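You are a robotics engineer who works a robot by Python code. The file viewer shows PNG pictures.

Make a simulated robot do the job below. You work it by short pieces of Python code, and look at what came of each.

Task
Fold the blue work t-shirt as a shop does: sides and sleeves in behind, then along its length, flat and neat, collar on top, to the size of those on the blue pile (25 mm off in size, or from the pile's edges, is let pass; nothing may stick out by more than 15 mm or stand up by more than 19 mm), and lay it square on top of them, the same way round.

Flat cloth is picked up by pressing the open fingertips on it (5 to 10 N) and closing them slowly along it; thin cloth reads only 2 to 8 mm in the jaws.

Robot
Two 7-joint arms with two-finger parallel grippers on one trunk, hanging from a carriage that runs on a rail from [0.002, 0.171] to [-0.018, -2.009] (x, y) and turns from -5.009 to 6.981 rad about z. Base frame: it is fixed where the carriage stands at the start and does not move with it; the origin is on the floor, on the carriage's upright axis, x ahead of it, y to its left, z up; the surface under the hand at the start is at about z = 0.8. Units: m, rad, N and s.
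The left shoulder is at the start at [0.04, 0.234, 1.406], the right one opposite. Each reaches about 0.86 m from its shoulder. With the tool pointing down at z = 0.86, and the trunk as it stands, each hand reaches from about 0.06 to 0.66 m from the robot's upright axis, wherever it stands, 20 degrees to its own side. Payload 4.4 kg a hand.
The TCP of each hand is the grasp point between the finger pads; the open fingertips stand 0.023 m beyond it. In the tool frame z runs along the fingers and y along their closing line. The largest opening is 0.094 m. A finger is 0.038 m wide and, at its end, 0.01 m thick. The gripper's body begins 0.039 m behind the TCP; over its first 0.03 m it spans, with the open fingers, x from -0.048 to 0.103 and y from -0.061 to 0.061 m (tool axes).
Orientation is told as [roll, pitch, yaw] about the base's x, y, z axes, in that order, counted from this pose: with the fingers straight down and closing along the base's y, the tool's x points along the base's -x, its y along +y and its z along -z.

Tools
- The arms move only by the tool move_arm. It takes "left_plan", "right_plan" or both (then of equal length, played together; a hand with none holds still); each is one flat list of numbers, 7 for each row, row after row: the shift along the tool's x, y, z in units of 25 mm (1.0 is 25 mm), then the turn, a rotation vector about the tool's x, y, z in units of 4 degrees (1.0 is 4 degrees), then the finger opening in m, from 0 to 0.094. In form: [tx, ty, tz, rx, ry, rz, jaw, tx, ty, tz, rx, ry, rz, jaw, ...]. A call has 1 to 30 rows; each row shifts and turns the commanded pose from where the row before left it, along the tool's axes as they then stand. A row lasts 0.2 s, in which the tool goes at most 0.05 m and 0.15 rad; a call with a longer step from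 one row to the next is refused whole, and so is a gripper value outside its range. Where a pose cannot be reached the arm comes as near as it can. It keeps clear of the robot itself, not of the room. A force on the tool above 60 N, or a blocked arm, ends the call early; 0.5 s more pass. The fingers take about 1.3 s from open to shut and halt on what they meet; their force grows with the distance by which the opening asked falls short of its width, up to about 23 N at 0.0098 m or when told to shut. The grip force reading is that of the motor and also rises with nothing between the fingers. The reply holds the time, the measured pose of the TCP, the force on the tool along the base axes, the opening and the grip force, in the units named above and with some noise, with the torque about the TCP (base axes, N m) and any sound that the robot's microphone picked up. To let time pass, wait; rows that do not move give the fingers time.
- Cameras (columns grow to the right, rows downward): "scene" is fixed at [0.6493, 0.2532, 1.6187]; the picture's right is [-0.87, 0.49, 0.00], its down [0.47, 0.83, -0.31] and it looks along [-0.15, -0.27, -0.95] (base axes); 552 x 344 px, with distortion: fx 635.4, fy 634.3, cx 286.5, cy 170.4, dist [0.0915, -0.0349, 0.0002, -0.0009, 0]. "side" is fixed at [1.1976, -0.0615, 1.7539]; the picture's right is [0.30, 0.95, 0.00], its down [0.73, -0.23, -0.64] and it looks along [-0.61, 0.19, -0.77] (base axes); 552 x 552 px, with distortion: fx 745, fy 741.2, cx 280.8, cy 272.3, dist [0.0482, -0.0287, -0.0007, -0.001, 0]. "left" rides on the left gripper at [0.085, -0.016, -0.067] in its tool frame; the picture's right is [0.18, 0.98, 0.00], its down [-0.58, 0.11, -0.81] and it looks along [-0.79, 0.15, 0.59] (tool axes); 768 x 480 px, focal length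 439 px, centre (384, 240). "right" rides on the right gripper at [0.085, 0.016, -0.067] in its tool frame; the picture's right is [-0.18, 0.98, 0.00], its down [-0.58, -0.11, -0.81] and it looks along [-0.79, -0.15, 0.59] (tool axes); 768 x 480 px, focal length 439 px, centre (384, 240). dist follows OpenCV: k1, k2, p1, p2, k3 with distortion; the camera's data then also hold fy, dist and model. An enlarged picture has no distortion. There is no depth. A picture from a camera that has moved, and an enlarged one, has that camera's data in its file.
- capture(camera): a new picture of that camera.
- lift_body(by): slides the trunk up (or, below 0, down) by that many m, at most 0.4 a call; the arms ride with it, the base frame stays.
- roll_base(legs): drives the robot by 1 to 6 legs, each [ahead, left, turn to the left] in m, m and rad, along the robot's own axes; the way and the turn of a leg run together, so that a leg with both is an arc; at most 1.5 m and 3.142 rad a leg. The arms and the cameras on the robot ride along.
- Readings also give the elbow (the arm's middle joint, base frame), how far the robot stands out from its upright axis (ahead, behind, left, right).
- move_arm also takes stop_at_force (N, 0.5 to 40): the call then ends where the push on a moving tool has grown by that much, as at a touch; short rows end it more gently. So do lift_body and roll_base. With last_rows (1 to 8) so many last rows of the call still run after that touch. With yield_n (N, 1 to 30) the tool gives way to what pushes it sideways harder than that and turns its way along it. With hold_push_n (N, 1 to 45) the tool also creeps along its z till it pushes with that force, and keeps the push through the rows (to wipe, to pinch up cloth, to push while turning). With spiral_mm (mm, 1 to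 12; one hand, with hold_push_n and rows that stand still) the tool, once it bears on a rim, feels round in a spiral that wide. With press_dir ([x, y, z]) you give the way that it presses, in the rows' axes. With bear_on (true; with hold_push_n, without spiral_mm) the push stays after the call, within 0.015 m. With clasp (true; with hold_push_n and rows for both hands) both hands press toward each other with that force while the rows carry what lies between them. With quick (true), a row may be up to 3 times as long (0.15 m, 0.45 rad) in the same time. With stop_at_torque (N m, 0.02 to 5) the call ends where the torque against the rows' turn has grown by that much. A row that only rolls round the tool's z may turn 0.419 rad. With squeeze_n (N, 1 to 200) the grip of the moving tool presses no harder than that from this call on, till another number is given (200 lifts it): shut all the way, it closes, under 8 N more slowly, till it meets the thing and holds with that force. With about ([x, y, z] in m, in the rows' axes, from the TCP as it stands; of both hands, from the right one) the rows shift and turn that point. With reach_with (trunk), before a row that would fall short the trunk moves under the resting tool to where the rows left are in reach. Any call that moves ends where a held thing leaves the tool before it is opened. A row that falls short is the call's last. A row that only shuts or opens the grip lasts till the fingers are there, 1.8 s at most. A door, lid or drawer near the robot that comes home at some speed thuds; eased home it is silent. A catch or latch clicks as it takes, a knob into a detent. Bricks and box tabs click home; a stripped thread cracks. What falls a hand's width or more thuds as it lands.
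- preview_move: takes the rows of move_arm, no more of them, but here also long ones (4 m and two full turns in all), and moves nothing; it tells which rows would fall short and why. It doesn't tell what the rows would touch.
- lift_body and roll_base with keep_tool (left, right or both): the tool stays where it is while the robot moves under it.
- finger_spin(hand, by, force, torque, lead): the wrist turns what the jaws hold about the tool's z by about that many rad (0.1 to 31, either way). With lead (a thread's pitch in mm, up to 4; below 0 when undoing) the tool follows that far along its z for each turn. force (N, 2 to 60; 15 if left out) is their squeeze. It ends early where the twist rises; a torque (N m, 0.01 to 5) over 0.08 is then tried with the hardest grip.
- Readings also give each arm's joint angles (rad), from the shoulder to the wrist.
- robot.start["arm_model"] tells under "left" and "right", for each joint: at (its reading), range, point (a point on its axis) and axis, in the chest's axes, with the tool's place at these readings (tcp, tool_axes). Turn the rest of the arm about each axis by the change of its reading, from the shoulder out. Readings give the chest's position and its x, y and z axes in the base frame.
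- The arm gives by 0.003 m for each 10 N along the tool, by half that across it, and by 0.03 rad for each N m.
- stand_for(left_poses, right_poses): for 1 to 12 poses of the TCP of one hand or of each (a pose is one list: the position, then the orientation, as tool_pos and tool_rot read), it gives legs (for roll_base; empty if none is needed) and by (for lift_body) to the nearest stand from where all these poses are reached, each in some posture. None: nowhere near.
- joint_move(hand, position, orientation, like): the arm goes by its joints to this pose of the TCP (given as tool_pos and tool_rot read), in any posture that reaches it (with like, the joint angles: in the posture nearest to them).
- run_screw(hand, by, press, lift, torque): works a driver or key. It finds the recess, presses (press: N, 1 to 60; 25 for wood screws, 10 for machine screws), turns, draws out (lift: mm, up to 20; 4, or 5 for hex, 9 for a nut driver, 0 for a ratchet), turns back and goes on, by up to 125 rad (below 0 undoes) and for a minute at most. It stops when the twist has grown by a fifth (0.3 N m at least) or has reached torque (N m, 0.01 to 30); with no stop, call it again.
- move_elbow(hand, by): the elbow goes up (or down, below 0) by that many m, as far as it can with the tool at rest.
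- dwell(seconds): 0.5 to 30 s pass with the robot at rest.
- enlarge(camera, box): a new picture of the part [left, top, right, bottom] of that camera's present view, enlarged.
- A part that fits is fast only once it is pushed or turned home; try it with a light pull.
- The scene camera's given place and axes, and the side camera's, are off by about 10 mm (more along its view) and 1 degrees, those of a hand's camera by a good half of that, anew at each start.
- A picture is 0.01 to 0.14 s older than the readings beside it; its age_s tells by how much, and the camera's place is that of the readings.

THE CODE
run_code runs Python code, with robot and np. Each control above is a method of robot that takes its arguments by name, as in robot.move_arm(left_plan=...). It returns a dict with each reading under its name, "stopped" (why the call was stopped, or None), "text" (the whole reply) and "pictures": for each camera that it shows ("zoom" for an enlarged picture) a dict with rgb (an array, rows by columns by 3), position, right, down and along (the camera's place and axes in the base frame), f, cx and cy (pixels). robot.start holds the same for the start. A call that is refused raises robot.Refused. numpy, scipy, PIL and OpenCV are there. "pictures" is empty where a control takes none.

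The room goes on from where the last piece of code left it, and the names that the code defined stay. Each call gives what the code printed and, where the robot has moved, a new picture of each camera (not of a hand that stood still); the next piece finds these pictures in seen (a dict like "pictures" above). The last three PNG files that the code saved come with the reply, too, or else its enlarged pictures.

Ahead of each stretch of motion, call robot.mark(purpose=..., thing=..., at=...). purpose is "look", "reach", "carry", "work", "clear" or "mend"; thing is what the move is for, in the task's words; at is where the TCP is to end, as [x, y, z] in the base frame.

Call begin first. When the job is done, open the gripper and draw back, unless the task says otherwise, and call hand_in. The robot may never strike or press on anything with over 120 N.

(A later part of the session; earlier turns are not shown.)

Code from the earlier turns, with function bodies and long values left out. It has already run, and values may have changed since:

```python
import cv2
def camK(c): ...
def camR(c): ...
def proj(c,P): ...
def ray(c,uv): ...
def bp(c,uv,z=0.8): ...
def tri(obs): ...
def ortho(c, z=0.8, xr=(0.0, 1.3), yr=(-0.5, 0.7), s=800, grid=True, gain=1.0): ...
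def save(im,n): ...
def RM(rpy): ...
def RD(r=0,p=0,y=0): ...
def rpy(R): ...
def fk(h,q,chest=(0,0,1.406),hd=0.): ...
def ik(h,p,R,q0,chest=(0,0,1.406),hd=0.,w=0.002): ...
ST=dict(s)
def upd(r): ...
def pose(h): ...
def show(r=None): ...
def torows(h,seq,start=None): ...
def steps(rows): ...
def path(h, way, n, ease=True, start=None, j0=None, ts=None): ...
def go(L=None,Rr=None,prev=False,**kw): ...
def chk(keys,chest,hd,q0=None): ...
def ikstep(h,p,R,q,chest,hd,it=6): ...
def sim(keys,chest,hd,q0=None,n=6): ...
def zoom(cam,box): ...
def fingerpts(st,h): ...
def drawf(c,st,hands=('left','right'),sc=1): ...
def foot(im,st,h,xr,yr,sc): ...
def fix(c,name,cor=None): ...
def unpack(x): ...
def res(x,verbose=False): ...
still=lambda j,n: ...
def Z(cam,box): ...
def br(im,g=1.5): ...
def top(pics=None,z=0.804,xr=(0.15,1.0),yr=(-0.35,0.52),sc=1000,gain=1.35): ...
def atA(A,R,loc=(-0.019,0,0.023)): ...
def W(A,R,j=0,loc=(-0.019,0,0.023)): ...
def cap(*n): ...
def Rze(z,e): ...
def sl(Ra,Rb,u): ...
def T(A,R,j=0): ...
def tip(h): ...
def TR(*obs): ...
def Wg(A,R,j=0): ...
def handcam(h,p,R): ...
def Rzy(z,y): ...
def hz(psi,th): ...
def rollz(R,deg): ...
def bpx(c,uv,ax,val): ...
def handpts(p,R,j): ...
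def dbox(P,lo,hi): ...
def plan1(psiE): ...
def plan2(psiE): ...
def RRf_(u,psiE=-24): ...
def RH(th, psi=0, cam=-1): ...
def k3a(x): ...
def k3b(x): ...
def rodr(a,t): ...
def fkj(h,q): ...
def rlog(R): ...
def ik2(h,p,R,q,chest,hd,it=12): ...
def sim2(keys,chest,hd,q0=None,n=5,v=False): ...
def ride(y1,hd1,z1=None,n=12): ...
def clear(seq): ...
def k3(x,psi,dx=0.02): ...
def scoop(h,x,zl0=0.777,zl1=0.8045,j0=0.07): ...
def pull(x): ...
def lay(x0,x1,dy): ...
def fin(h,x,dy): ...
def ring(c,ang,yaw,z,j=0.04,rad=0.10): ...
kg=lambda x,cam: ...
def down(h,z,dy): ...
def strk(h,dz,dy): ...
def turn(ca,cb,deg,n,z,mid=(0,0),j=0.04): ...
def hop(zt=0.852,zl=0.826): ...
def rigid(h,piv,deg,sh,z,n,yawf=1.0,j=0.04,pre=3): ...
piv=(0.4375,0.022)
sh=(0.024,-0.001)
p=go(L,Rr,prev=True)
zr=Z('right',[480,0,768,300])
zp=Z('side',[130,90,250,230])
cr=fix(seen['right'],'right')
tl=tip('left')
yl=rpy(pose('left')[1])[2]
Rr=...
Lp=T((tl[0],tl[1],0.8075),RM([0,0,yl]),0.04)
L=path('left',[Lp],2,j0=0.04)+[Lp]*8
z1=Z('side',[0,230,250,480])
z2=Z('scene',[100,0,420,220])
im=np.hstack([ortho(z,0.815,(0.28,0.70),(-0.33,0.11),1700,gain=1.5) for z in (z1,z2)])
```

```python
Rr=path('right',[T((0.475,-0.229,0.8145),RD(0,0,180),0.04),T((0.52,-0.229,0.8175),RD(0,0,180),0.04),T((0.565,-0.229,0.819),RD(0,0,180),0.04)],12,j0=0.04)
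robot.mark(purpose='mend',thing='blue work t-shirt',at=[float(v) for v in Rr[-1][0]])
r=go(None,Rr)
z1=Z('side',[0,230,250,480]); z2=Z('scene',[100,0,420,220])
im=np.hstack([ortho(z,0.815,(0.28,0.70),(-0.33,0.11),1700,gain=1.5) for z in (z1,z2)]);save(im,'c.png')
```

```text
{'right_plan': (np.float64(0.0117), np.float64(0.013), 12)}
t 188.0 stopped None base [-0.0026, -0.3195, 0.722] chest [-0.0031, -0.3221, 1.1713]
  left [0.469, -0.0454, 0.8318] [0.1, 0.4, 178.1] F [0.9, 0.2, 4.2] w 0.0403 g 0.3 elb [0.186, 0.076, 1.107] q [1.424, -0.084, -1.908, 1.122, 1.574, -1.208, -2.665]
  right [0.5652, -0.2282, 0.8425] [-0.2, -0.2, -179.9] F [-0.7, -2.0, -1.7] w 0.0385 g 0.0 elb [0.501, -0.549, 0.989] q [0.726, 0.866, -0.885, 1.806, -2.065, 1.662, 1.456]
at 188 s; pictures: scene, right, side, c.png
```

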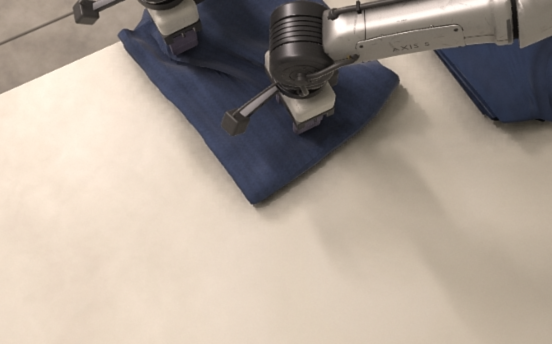

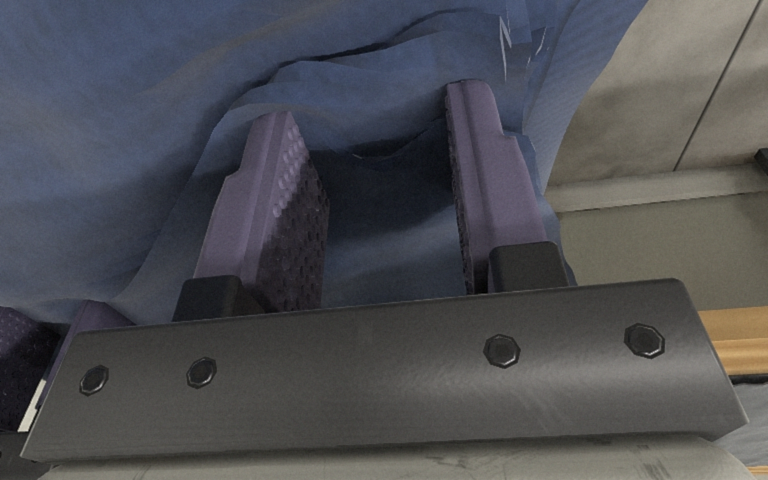

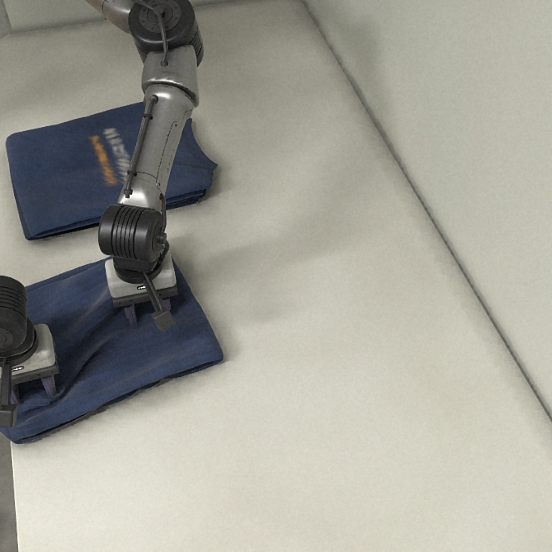

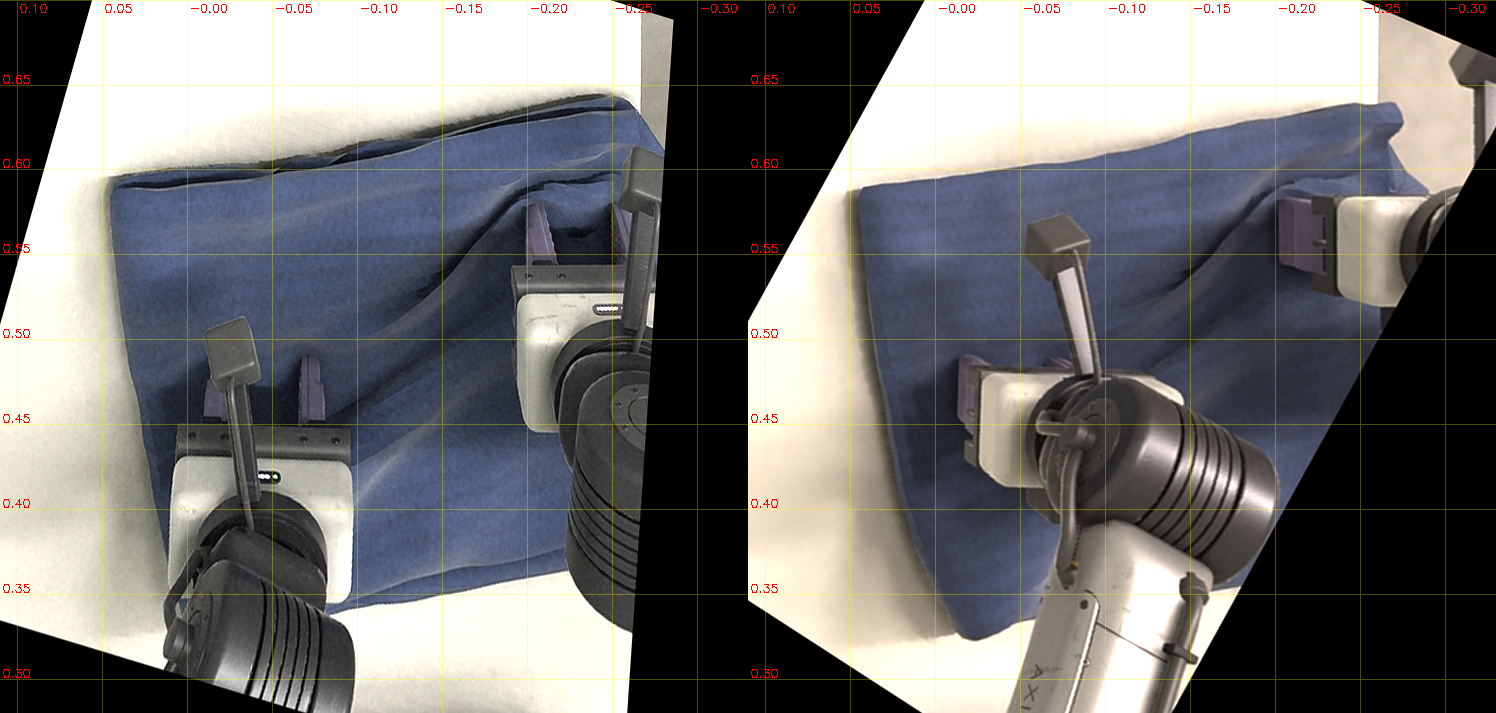

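```python
zr=Z('right',[150,0,700,340]); save(br(zr['rgb']),'a.png')
save(np.hstack([br(z1['rgb']),cv2.resize(br(z2['rgb']),(878,552))]),'b.png')
```

```text
at 188 s; pictures: a.png, b.png
```

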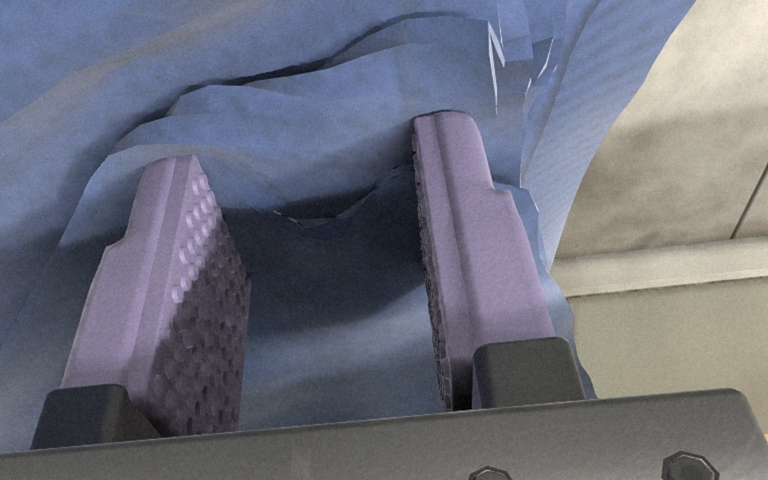

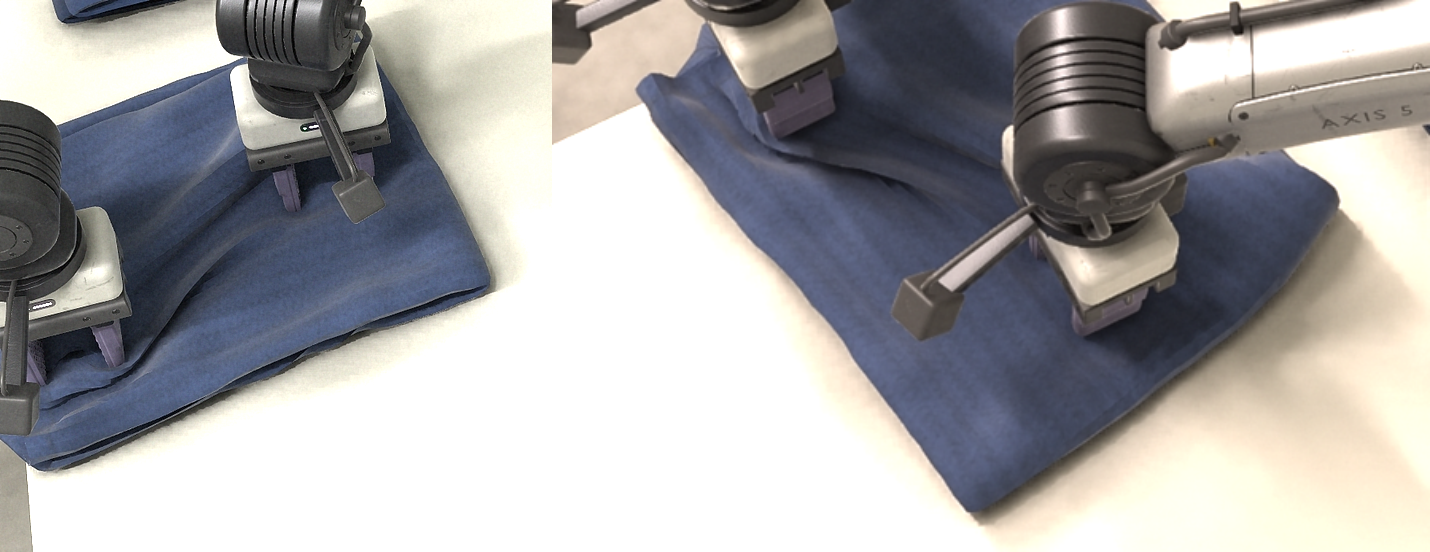

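```python
Rr=path('right',[T((0.54,-0.230,0.8188),RD(0,0,180),0.04),T((0.515,-0.232,0.818),RD(0,0,180),0.04)],8,j0=0.04)
robot.mark(purpose='mend',thing='blue work t-shirt',at=[float(v) for v in Rr[-1][0]])
r=go(None,Rr)
def look():
    global z1,z2
    z1=Z('side',[0,230,250,480]); z2=Z('scene',[100,0,420,220])
    im=np.hstack([ortho(z,0.815,(0.28,0.70),(-0.33,0.11),1700,gain=1.5) for z in (z1,z2)]);save(im,'c.png')
look()
```

```text
{'right_plan': (np.float64(0.0078), np.float64(0.001), 8)}
t 190.3 stopped None base [-0.0026, -0.3195, 0.722] chest [-0.0032, -0.3222, 1.1713]
  left [0.4687, -0.0453, 0.8317] [0.1, 0.3, 178.1] F [1.3, 1.4, 4.7] w 0.0403 g 0.1 elb [0.186, 0.076, 1.107] q [1.424, -0.084, -1.908, 1.122, 1.574, -1.21, -2.667]
  right [0.5145, -0.233, 0.8399] [-0.1, -0.1, -180.0] F [2.6, -1.6, -0.4] w 0.0385 g 0.0 elb [0.493, -0.559, 0.98] q [0.67, 0.874, -0.899, 1.962, -2.093, 1.682, 1.588]
at 190 s; pictures: scene, right, side, c.png
```

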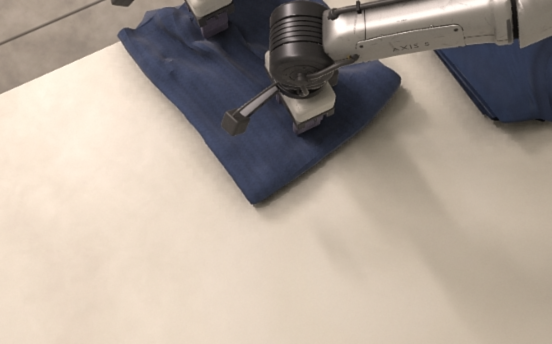

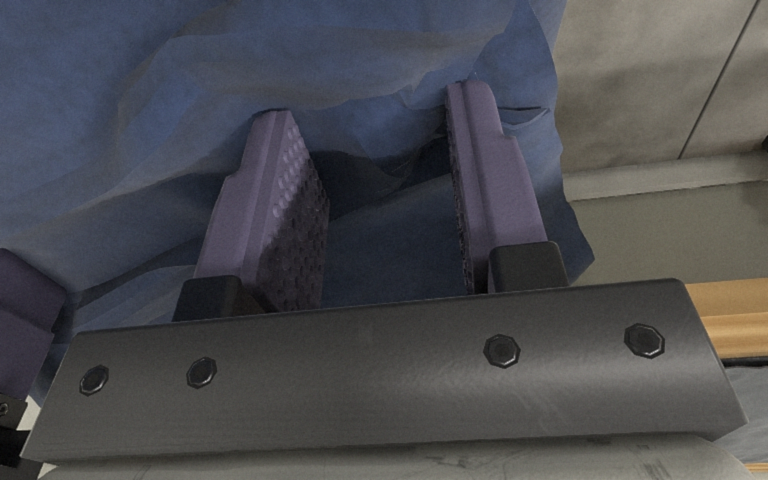

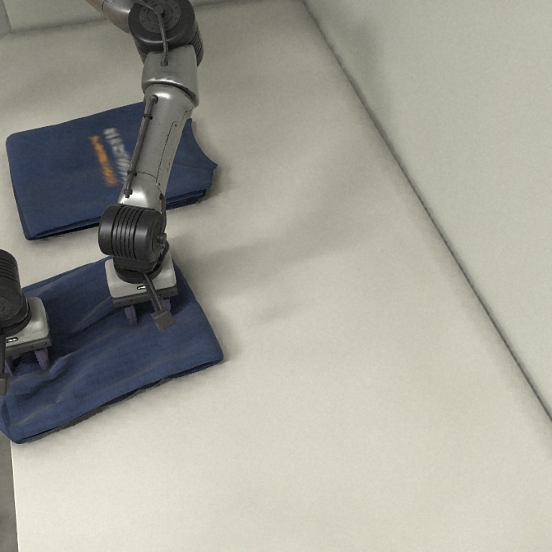

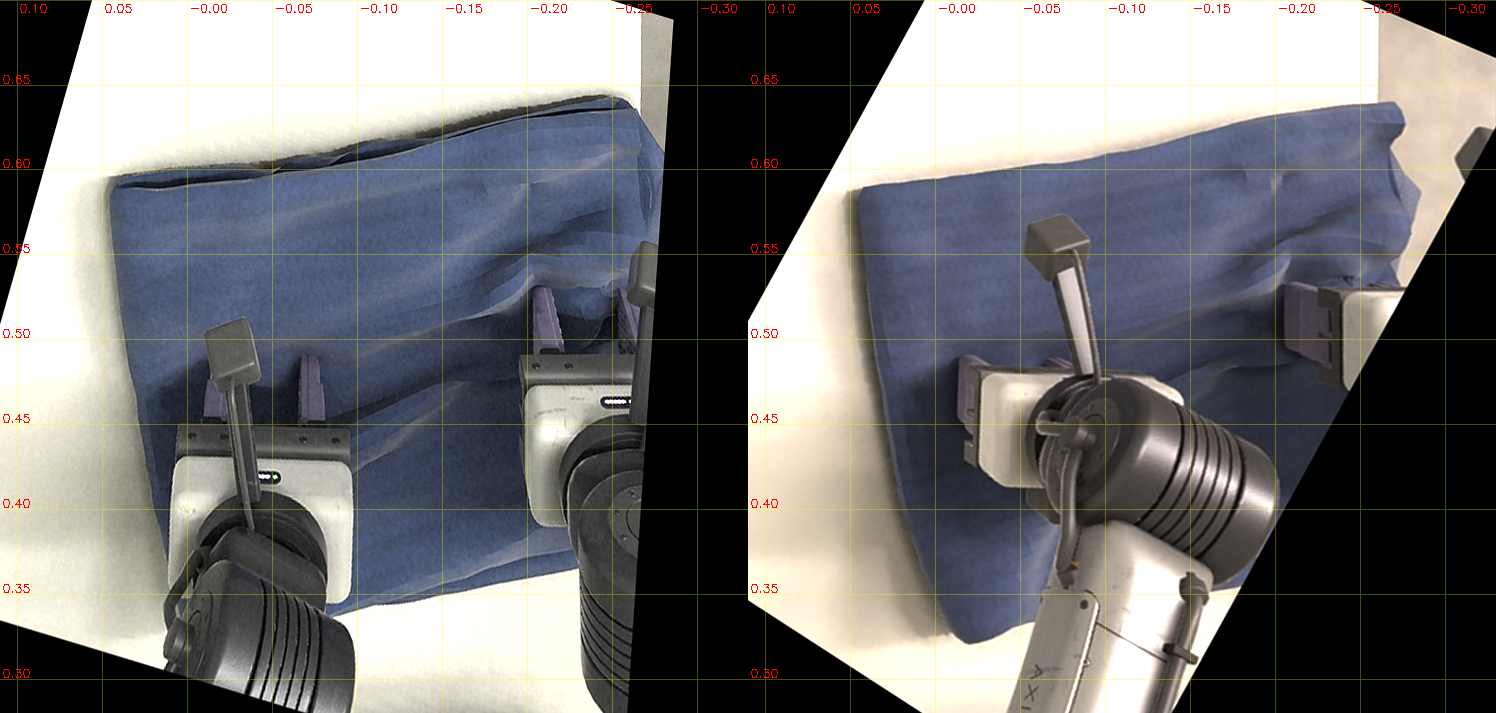

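```python
def simw(keys,q0=None,n=4,v=True):
    # keys: list of (y0,hd,cz,poseL,poseR) ; None pose = ride along
    q={h:np.array(ST[h+'_joint angles']) if q0 is None else np.array(q0[1][h]) for h in('left','right')}
    s0=np.array([ST['chest position'][1],ST['robot x, y, heading'][2],ST['chest position'][2]]) if q0 is None else np.array(q0[0])
    worst=[0,9,-9,9]
    for k in keys:
        s1=np.array(k[:3],float)
        for h,tg in zip(('left','right'),k[3:5]):
            p0,Ra,pts=fk(h,q[h],(-0.004,s0[0],s0[2]),s0[1]);em=0;mm=9
            if tg is None:
                p,R,pts=fk(h,q[h],(-0.004,s1[0],s1[2]),s1[1]);e=0;m=9
            else:
                p,R=(p0,Ra) if isinstance(tg,str) else (np.array(tg[0],float),tg[1]);rv=rlog(R@Ra.T);an=np.linalg.norm(rv)
                for u in np.arange(1,n+1)/n:
                    s=s0+(s1-s0)*u
                    q[h],e,m,pts=ik2(h,p0+(p-p0)*u,rodr(rv/max(an,1e-9),an*u)@Ra,q[h],np.array([-0.004,s[0],s[2]]),s[1],it=8 if u<1 else 12);em=max(em,e);mm=min(mm,m)
                    worst[2]=max(worst[2],pts[3][1]);worst[3]=min(worst[3],pts[3][0])
            worst[0]=max(worst[0],em);worst[1]=min(worst[1],mm)
            if v: print(h[0],s1.round(2),p.round(3),R[:,2].round(2),'err %.3f mar %.2f'%(em,mm),'q',q[h].round(2),'elb',pts[3].round(2))
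        s0=s1
    return (s0,q),np.round(worst,3)
S0=(-0.322,0.722,1.172)
Rv=RD(0,0,190)
st,w=simw([S0+(T((0.44,-0.07,0.865),Rv,.07),T((0.58,-0.225,0.86),Rv,.07)),
  S0+(T((0.40,-0.21,0.86),Rv,.07),T((0.635,-0.21,0.86),Rv,.07)),
  S0+(T((0.40,-0.21,0.813),Rv,.07),T((0.635,-0.21,0.81),Rv,.07)),
  S0+(T((0.345,-0.215,0.813),RD(0,0,180),.07),T((0.60,-0.215,0.81),RD(0,0,180),.07)),
  (-0.64,0.722,1.172,None,None),
  (-0.64,0.722,1.172,T((0.355,-0.31,0.83),RH(14,0,1)),T((0.575,-0.31,0.83),RH(14,0,1))),
  ]);print(w)
```

```text
l [-0.32  0.72  1.17] [ 0.44  -0.07   0.888] [ 0.  0. -1.] err 0.000 mar 0.34 q [ 1.52 -0.02 -1.87  1.36  1.58 -1.27 -2.3 ] elb [0.18 0.1  1.15]
r [-0.32  0.72  1.17] [ 0.58  -0.225  0.883] [ 0.  0. -1.] err 0.000 mar 0.32 q [ 0.86  0.9  -0.95  1.8  -1.98  1.69  1.29] elb [ 0.52 -0.54  1.02]
l [-0.32  0.72  1.17] [ 0.4   -0.21   0.883] [ 0.  0. -1.] err 0.000 mar 0.21 q [ 1.48 -0.2  -1.84  1.52  1.49 -1.31 -1.95] elb [0.21 0.04 1.13]
r [-0.32  0.72  1.17] [ 0.635 -0.21   0.883] [ 0.  0. -1.] err 0.000 mar 0.33 q [ 0.96  0.85 -1.    1.58 -1.96  1.65  1.15] elb [ 0.53 -0.52  1.03]
l [-0.32  0.72  1.17] [ 0.4   -0.21   0.836] [ 0.  0. -1.] err 0.000 mar 0.20 q [ 1.35 -0.19 -1.84  1.46  1.37 -1.33 -1.98] elb [0.2  0.04 1.08]
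r [-0.32  0.72  1.17] [ 0.635 -0.21   0.833] [ 0.  0. -1.] err 0.000 mar 0.38 q [ 0.9   0.82 -1.04  1.51 -2.    1.55  1.12] elb [ 0.52 -0.52  1.01]
l [-0.32  0.72  1.17] [ 0.345 -0.215  0.836] [ 0.  0. -1.] err 0.000 mar 0.23 q [ 1.33 -0.12 -1.85  1.69  1.3  -1.36 -2.  ] elb [0.19 0.06 1.08]
r [-0.32  0.72  1.17] [ 0.6   -0.215  0.833] [ 0.  0. -1.] err 0.000 mar 0.44 q [ 0.85  0.85 -1.03  1.65 -2.02  1.57  1.39] elb [ 0.51 -0.53  1.01]
l [-0.64  0.72  1.17] [ 0.345 -0.533  0.836] [ 0.  0. -1.] err 0.000 mar 9.00 q [ 1.33 -0.12 -1.85  1.69  1.3  -1.36 -2.  ] elb [ 0.19 -0.26  1.08]
r [-0.64  0.72  1.17] [ 0.6   -0.533  0.833] [ 0.  0. -1.] err 0.000 mar 9.00 q [ 0.85  0.85 -1.03  1.65 -2.02  1.57  1.39] elb [ 0.51 -0.85  1.01]
l [-0.64  0.72  1.17] [ 0.355 -0.332  0.836] [ 0.    0.97 -0.24] err 0.000 mar 0.05 q [ 1.49 -0.33 -2.45  1.43  1.07 -1.96 -1.92] elb [ 0.22 -0.32  1.12]
r [-0.64  0.72  1.17] [ 0.575 -0.332  0.836] [ 0.    0.97 -0.24] err 0.000 mar 0.73 q [ 0.56  0.53 -0.73  1.39 -1.43  0.42  0.55] elb [ 0.44 -0.79  0.9 ]
[0.    0.051 0.098 0.176]
at 190 s; pictures: none, as the robot has not moved
```

```python
tl,tr=tip('left'),tip('right')
L=path('left',[T(tl+[0,0,0.03],RD(0,0,180),.04),T((0.45,-0.09,0.868),RD(0,0,184),.06),T((0.402,-0.185,0.862),Rv,.07),T((0.397,-0.21,0.845),Rv,.07)],13,j0=0.04)
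Rr=path('right',[T(tr+[0,0,0.028],RD(0,0,180),.04),T((0.555,-0.226,0.866),RD(0,0,184),.06),T((0.62,-0.21,0.862),Rv,.07),T((0.635,-0.207,0.845),Rv,.07)],13,j0=0.04)
p=go(L,Rr,prev=True)
if 'every row' in p['text']:
    robot.mark(purpose='mend',thing='blue work t-shirt',at=[float(v) for v in L[-1][0]])
    r=go(L,Rr);look()
```

```text
{'left_plan': (np.float64(0.024), np.float64(0.025), 13), 'right_plan': (np.float64(0.0177), np.float64(0.025), 13)}
every row is in reach
{'left_plan': (np.float64(0.024), np.float64(0.025), 13), 'right_plan': (np.float64(0.0177), np.float64(0.025), 13)}
t 193.4 stopped None base [-0.0026, -0.3195, 0.722] chest [-0.0033, -0.3223, 1.1735]
  left [0.3961, -0.2106, 0.8665] [0.0, -0.3, -169.9] F [0.8, 0.8, 1.6] w 0.0686 g 0.1 elb [0.211, 0.036, 1.136] q [1.497, -0.211, -1.916, 1.517, 1.518, -1.241, -1.941]
  right [0.6355, -0.2072, 0.8682] [0.2, 0.2, -170.2] F [-0.8, -2.4, -2.1] w 0.0697 g 0.1 elb [0.518, -0.511, 1.01] q [0.873, 0.801, -0.902, 1.555, -2.044, 1.677, 1.117]
at 193 s; pictures: scene, right, left, side, c.png
```

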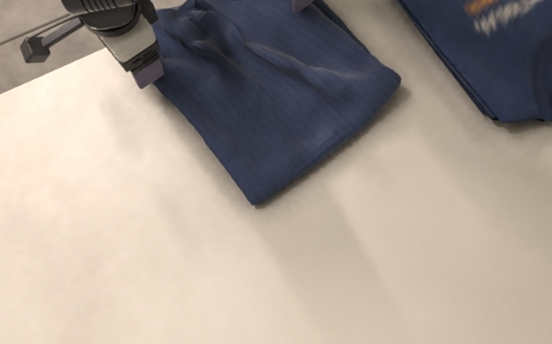

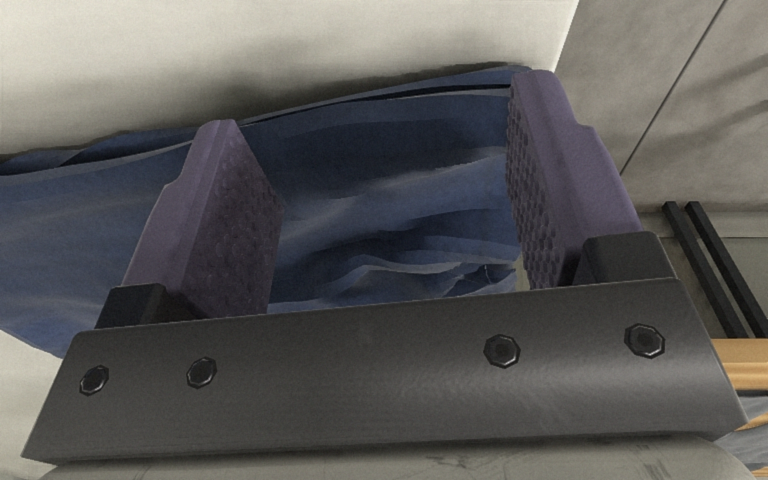

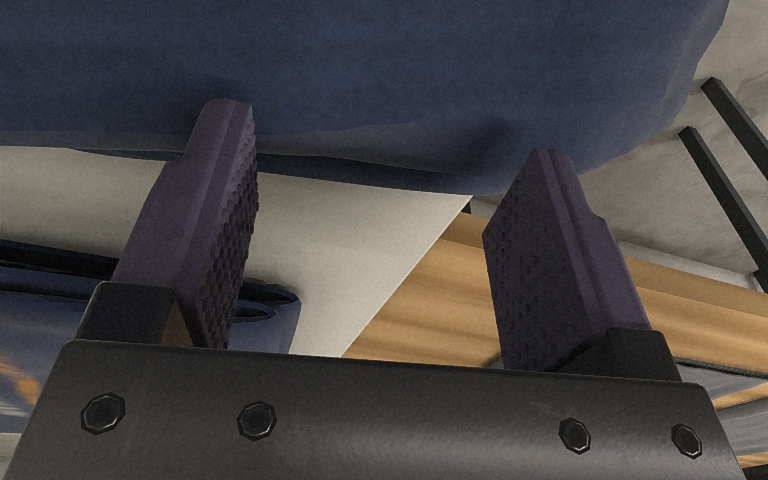

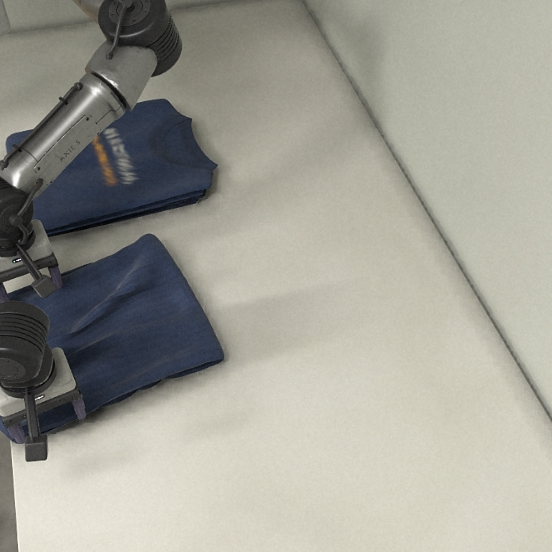

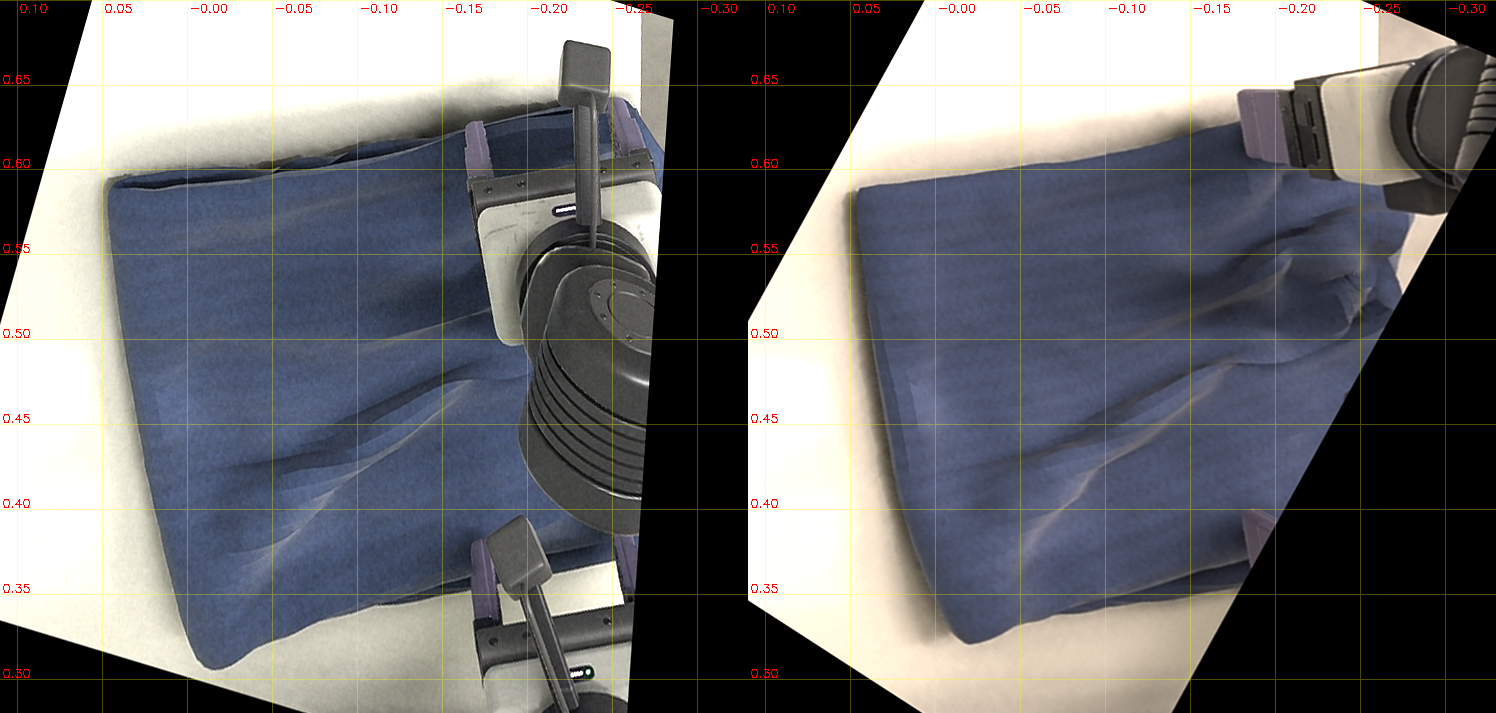

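```python
cl=fix(seen['left'],'left');cr=fix(seen['right'],'right')
a=np.hstack([ortho(cl,z,(0.32,0.46),(-0.34,-0.10),2500,gain=2.2) for z in (0.806,0.818)])
b=np.hstack([ortho(cr,z,(0.53,0.67),(-0.34,-0.10),2500,gain=2.0) for z in (0.806,0.818)])
save(np.vstack([b,a]),'a.png')
zs=Z('scene',[150,0,350,90]);save(br(zs['rgb'],1.8),'b.png')
```

```text
at 193 s; pictures: a.png, b.png
```

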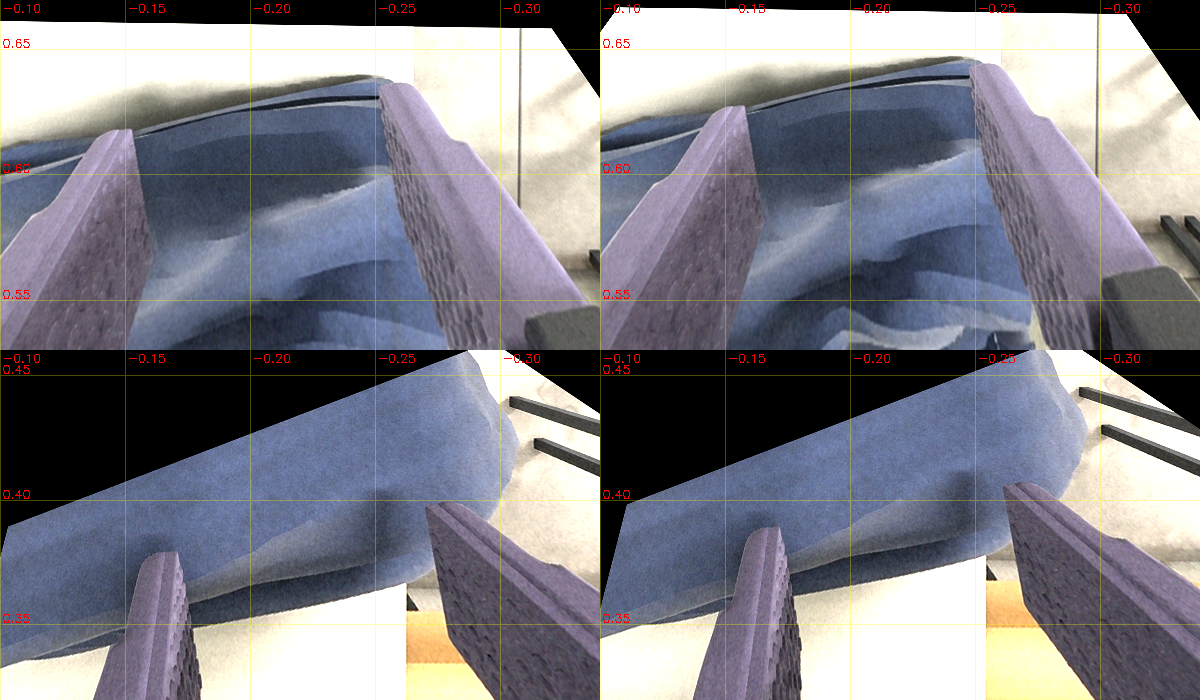

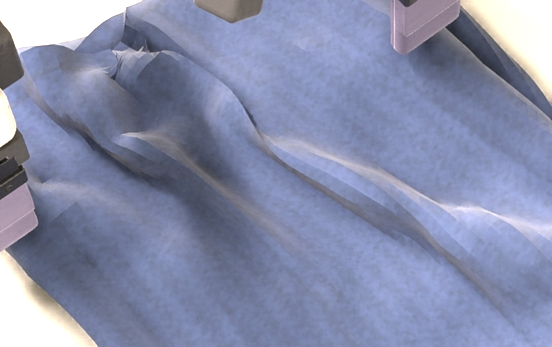

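```python
Ra=RD(0,0,200)
L=path('left',[T((0.413,-0.212,0.83),Ra,.07),T((0.415,-0.212,0.8142),Ra,.07)],6,j0=0.07)
L2=path('left',[T((0.388,-0.216,0.8138),RD(0,0,190),.07)],8,j0=0.07,start=(L[-1][0],L[-1][1]))
L=L+[L[-1]]+L2
Pr=T((0.631,-0.207,0.809),Rv,.07)
Rr=path('right',[T((0.631,-0.207,0.825),Rv,.07),Pr],6,j0=0.07);Rr+=[Pr]*(len(L)-len(Rr))
robot.mark(purpose='mend',thing='blue work t-shirt',at=[float(v) for v in L[-1][0]])
r=go(L,Rr);look()
```

```text
{'left_plan': (np.float64(0.0104), np.float64(0.045), 15), 'right_plan': (np.float64(0.0074), np.float64(0.002), 15)}
t 196.8 stopped None base [-0.0026, -0.3195, 0.722] chest [-0.0029, -0.3222, 1.1729]
  left [0.3887, -0.2153, 0.8371] [-0.2, 0.3, -170.3] F [1.5, 0.5, 3.6] w 0.0684 g 0.0 elb [0.212, 0.031, 1.121] q [1.459, -0.225, -1.967, 1.513, 1.471, -1.199, -1.915]
  right [0.6307, -0.2068, 0.8337] [-0.2, -0.1, -169.7] F [1.5, -2.1, 2.3] w 0.0697 g 0.1 elb [0.511, -0.512, 0.996] q [0.827, 0.787, -0.92, 1.525, -2.07, 1.613, 1.101]
at 198 s; pictures: scene, right, left, side, c.png
```

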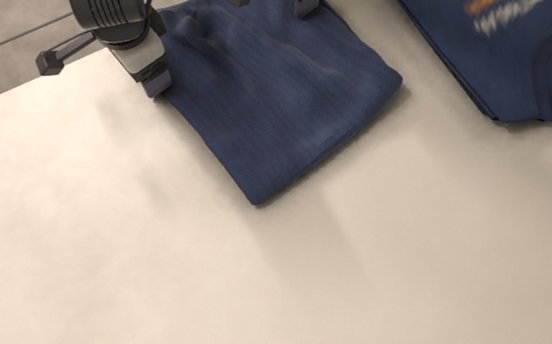

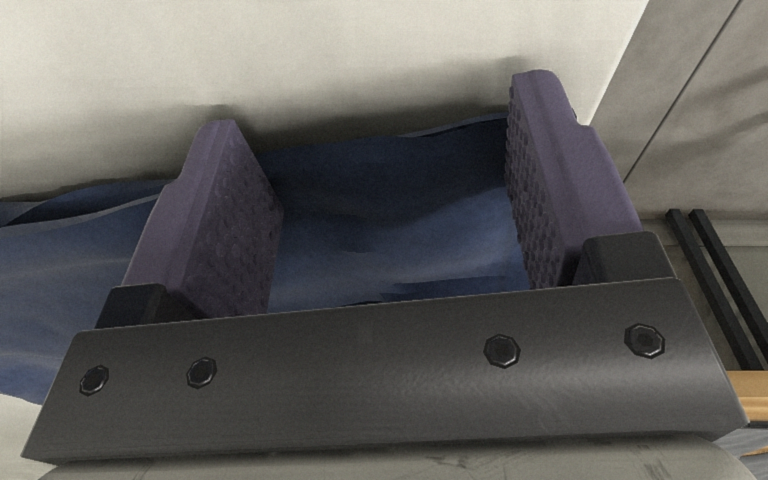

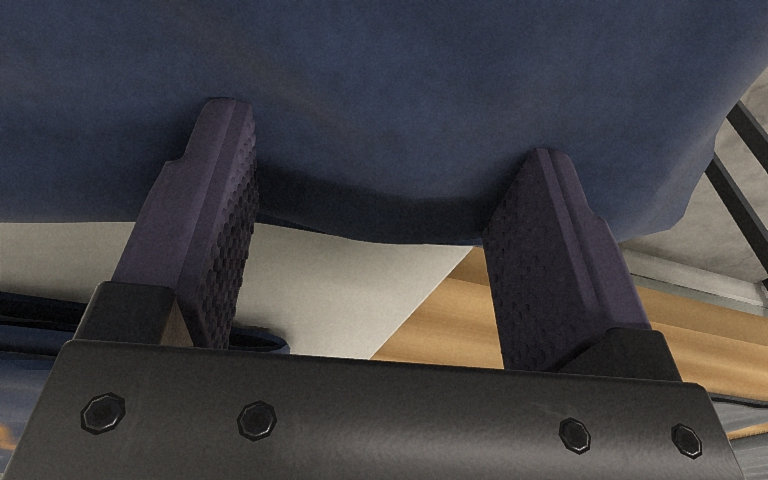

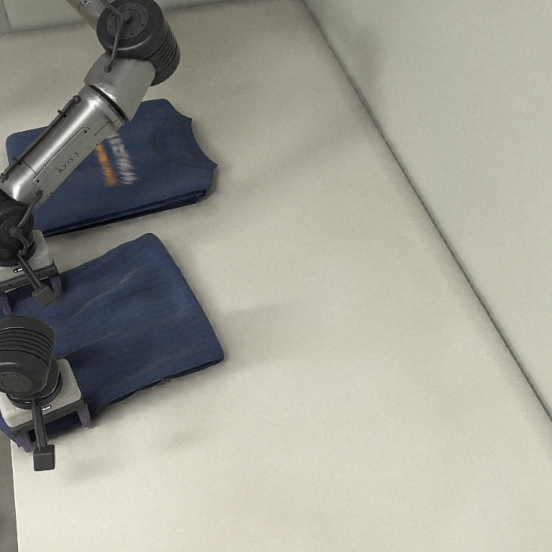

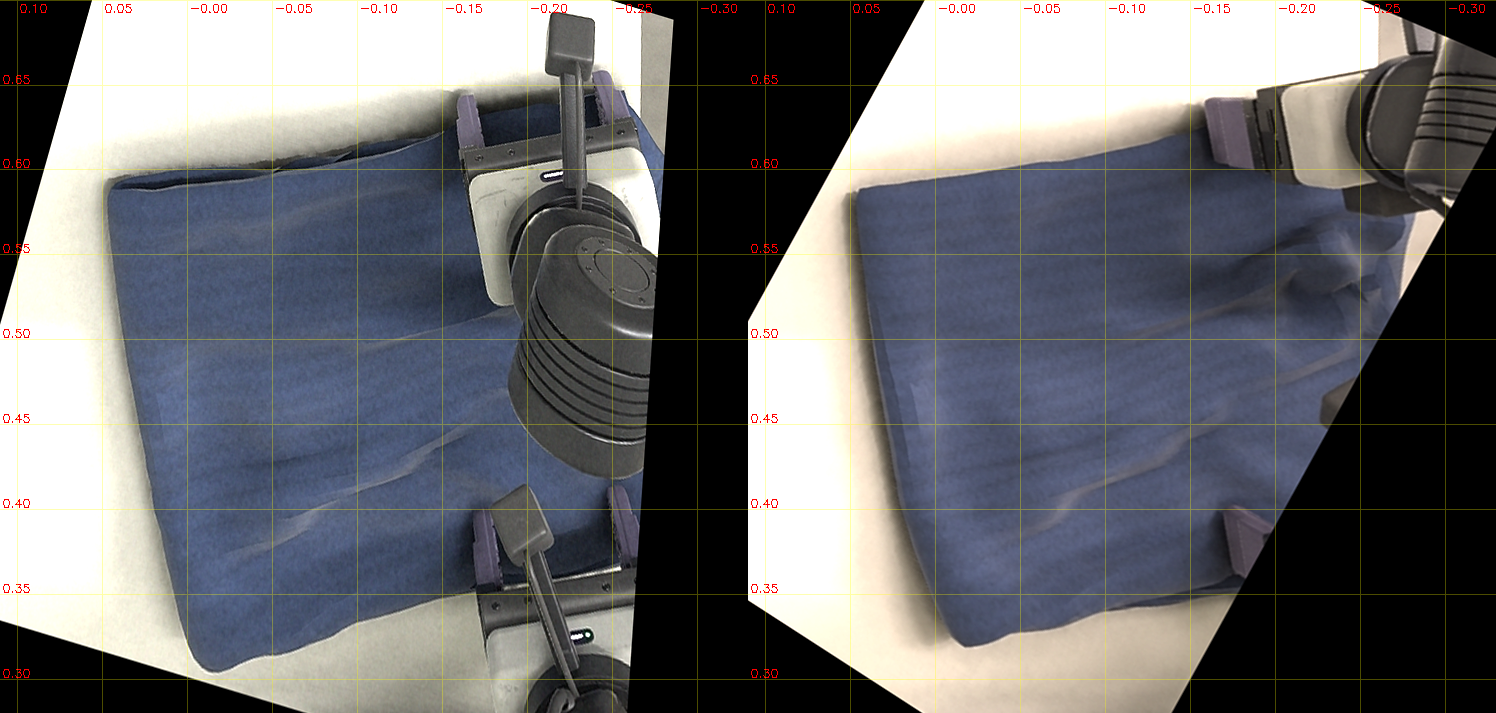

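```python
cl=fix(seen['left'],'left');cr=fix(seen['right'],'right')
a=np.hstack([ortho(cl,z,(0.32,0.46),(-0.34,-0.10),2500,gain=2.4) for z in (0.806,0.816)])
save(a,'a.png')
zs=Z('scene',[150,0,350,90]);save(br(zs['rgb'],1.8),'b.png')
```

```text
at 199 s; pictures: a.png, b.png
```

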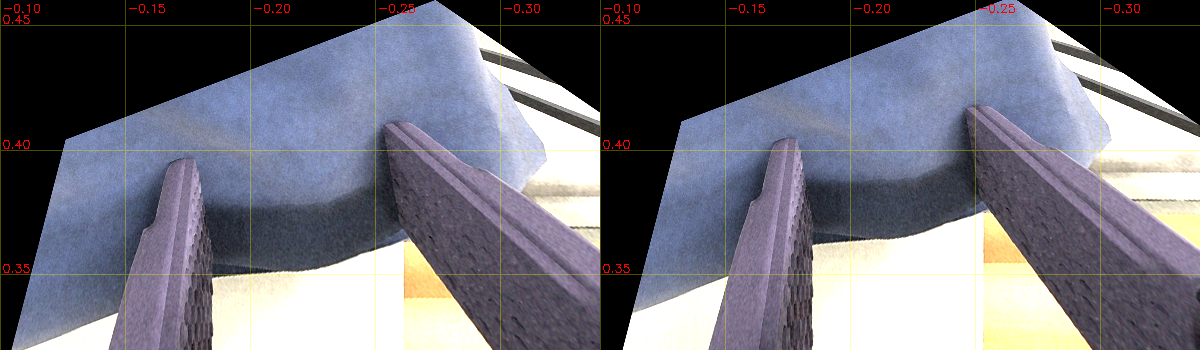

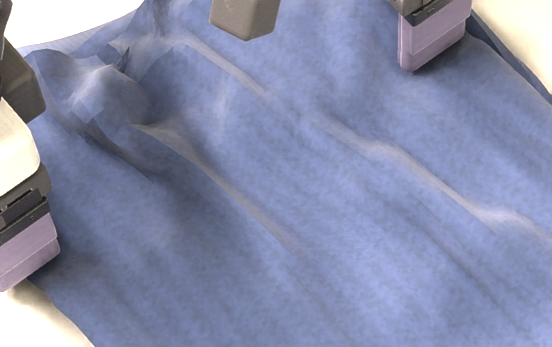

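```python
L=path('left',[T((0.374,-0.217,0.8138),RD(0,0,185),.07)],6,j0=0.07);L+=[L[-1]]*2
robot.mark(purpose='mend',thing='blue work t-shirt',at=[float(v) for v in L[-1][0]])
r=go(L,None);look()
cl=fix(robot.capture(camera='left')['pictures']['left'],'left')
save(np.hstack([ortho(cl,z,(0.32,0.46),(-0.34,-0.10),2500,gain=2.4) for z in (0.806,0.816)]),'a.png')
zs=Z('scene',[150,0,350,90]);save(br(zs['rgb'],1.8),'b.png')
```

```text
{'left_plan': (np.float64(0.003), np.float64(0.017), 8)}
t 201.1 stopped None base [-0.0026, -0.3195, 0.722] chest [-0.0029, -0.3223, 1.1728]
  left [0.3738, -0.2176, 0.8369] [0.1, 0.2, -174.6] F [1.2, 1.1, 1.4] w 0.0686 g 0.1 elb [0.209, 0.037, 1.122] q [1.463, -0.208, -1.972, 1.576, 1.452, -1.192, -1.944]
  right [0.6307, -0.2069, 0.8337] [-0.2, -0.1, -169.7] F [1.4, -2.0, 2.3] w 0.0697 g 0.1 elb [0.511, -0.512, 0.996] q [0.827, 0.787, -0.92, 1.525, -2.068, 1.613, 1.101]
at 202 s; pictures: scene, left, side, c.png, a.png, b.png
```

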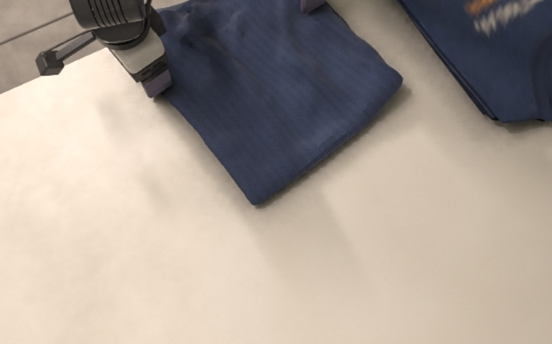

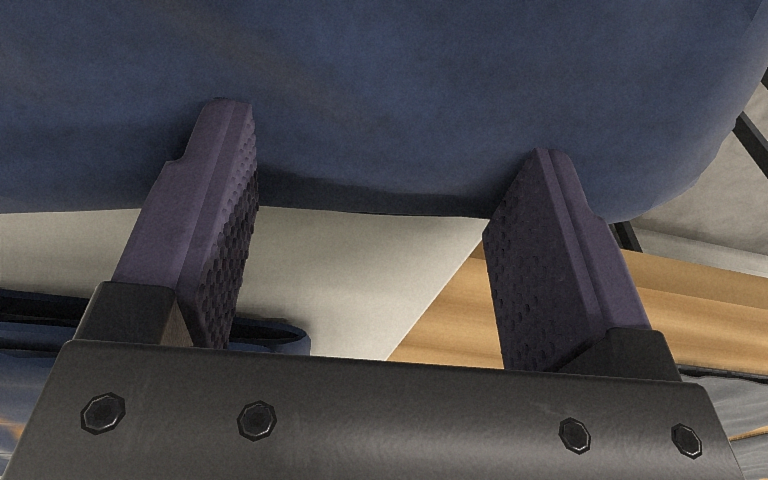

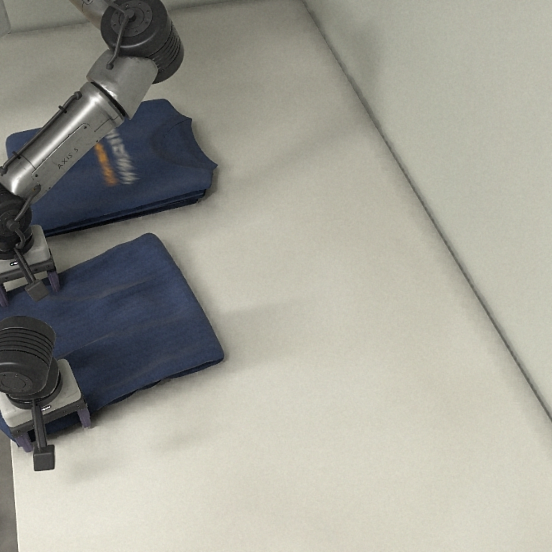

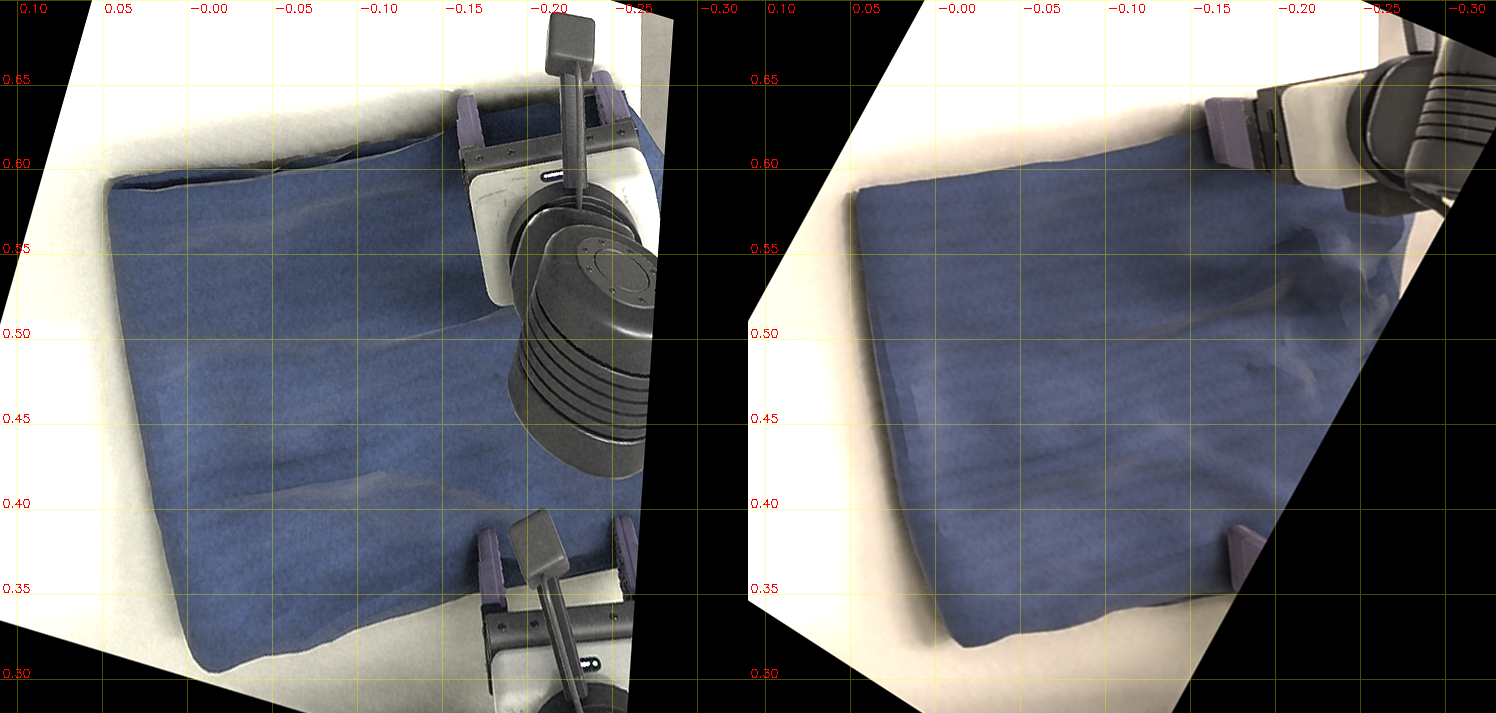

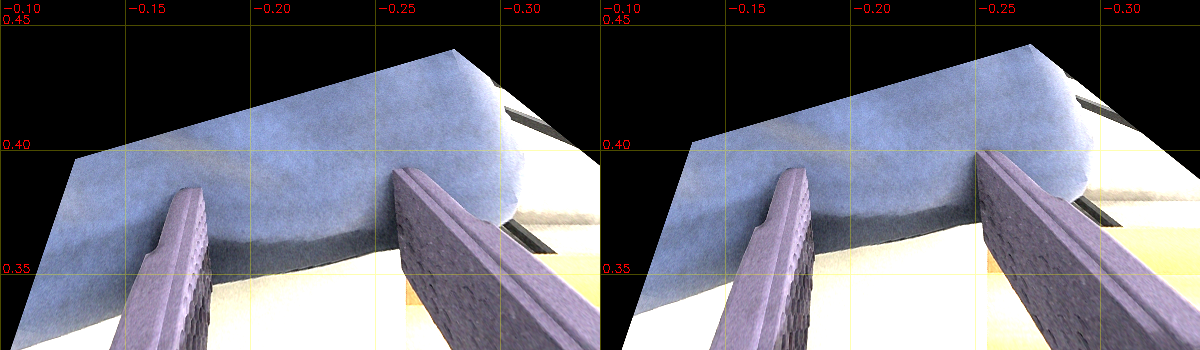

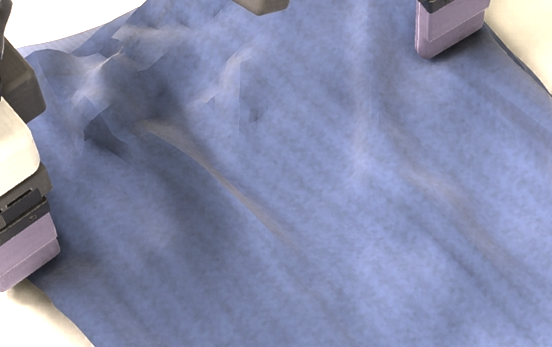

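```python
piv=(0.46,-0.05)
L=rigid('left',piv,-10.5,(0,0.001),0.809,10,j=0.07);Rr=rigid('right',piv,-10.5,(0,0.001),0.8088,10,j=0.07)
L+=[L[-1]]*2;Rr+=[Rr[-1]]*2
print(L[-1][0].round(3),Rr[-1][0].round(3))
p=go(L,Rr,prev=True)
if 'every row' in p['text']:
    robot.mark(purpose='work',thing='blue work t-shirt',at=[float(v) for v in Rr[-1][0]])
    r=go(L,Rr);look()
```

```text
[ 0.345 -0.198  0.832] [ 0.599 -0.234  0.832]
{'left_plan': (np.float64(0.0045), np.float64(0.023), 15), 'right_plan': (np.float64(0.0053), np.float64(0.023), 15)}
every row is in reach
{'left_plan': (np.float64(0.0045), np.float64(0.023), 15), 'right_plan': (np.float64(0.0053), np.float64(0.023), 15)}
t 204.8 stopped None base [-0.0026, -0.3195, 0.722] chest [-0.0024, -0.3223, 1.1718]
  left [0.3463, -0.1982, 0.8336] [0.2, -0.1, 174.5] F [1.9, -0.2, 4.5] w 0.0684 g 0.1 elb [0.198, 0.061, 1.13] q [1.492, -0.14, -2.009, 1.695, 1.435, -1.155, -2.082]
  right [0.6005, -0.2334, 0.8325] [-0.2, 0.1, 179.7] F [1.2, -0.1, 2.4] w 0.0697 g 0.1 elb [0.503, -0.547, 0.991] q [0.738, 0.862, -0.881, 1.693, -2.07, 1.62, 1.361]
at 206 s; pictures: scene, right, left, side, c.png
```

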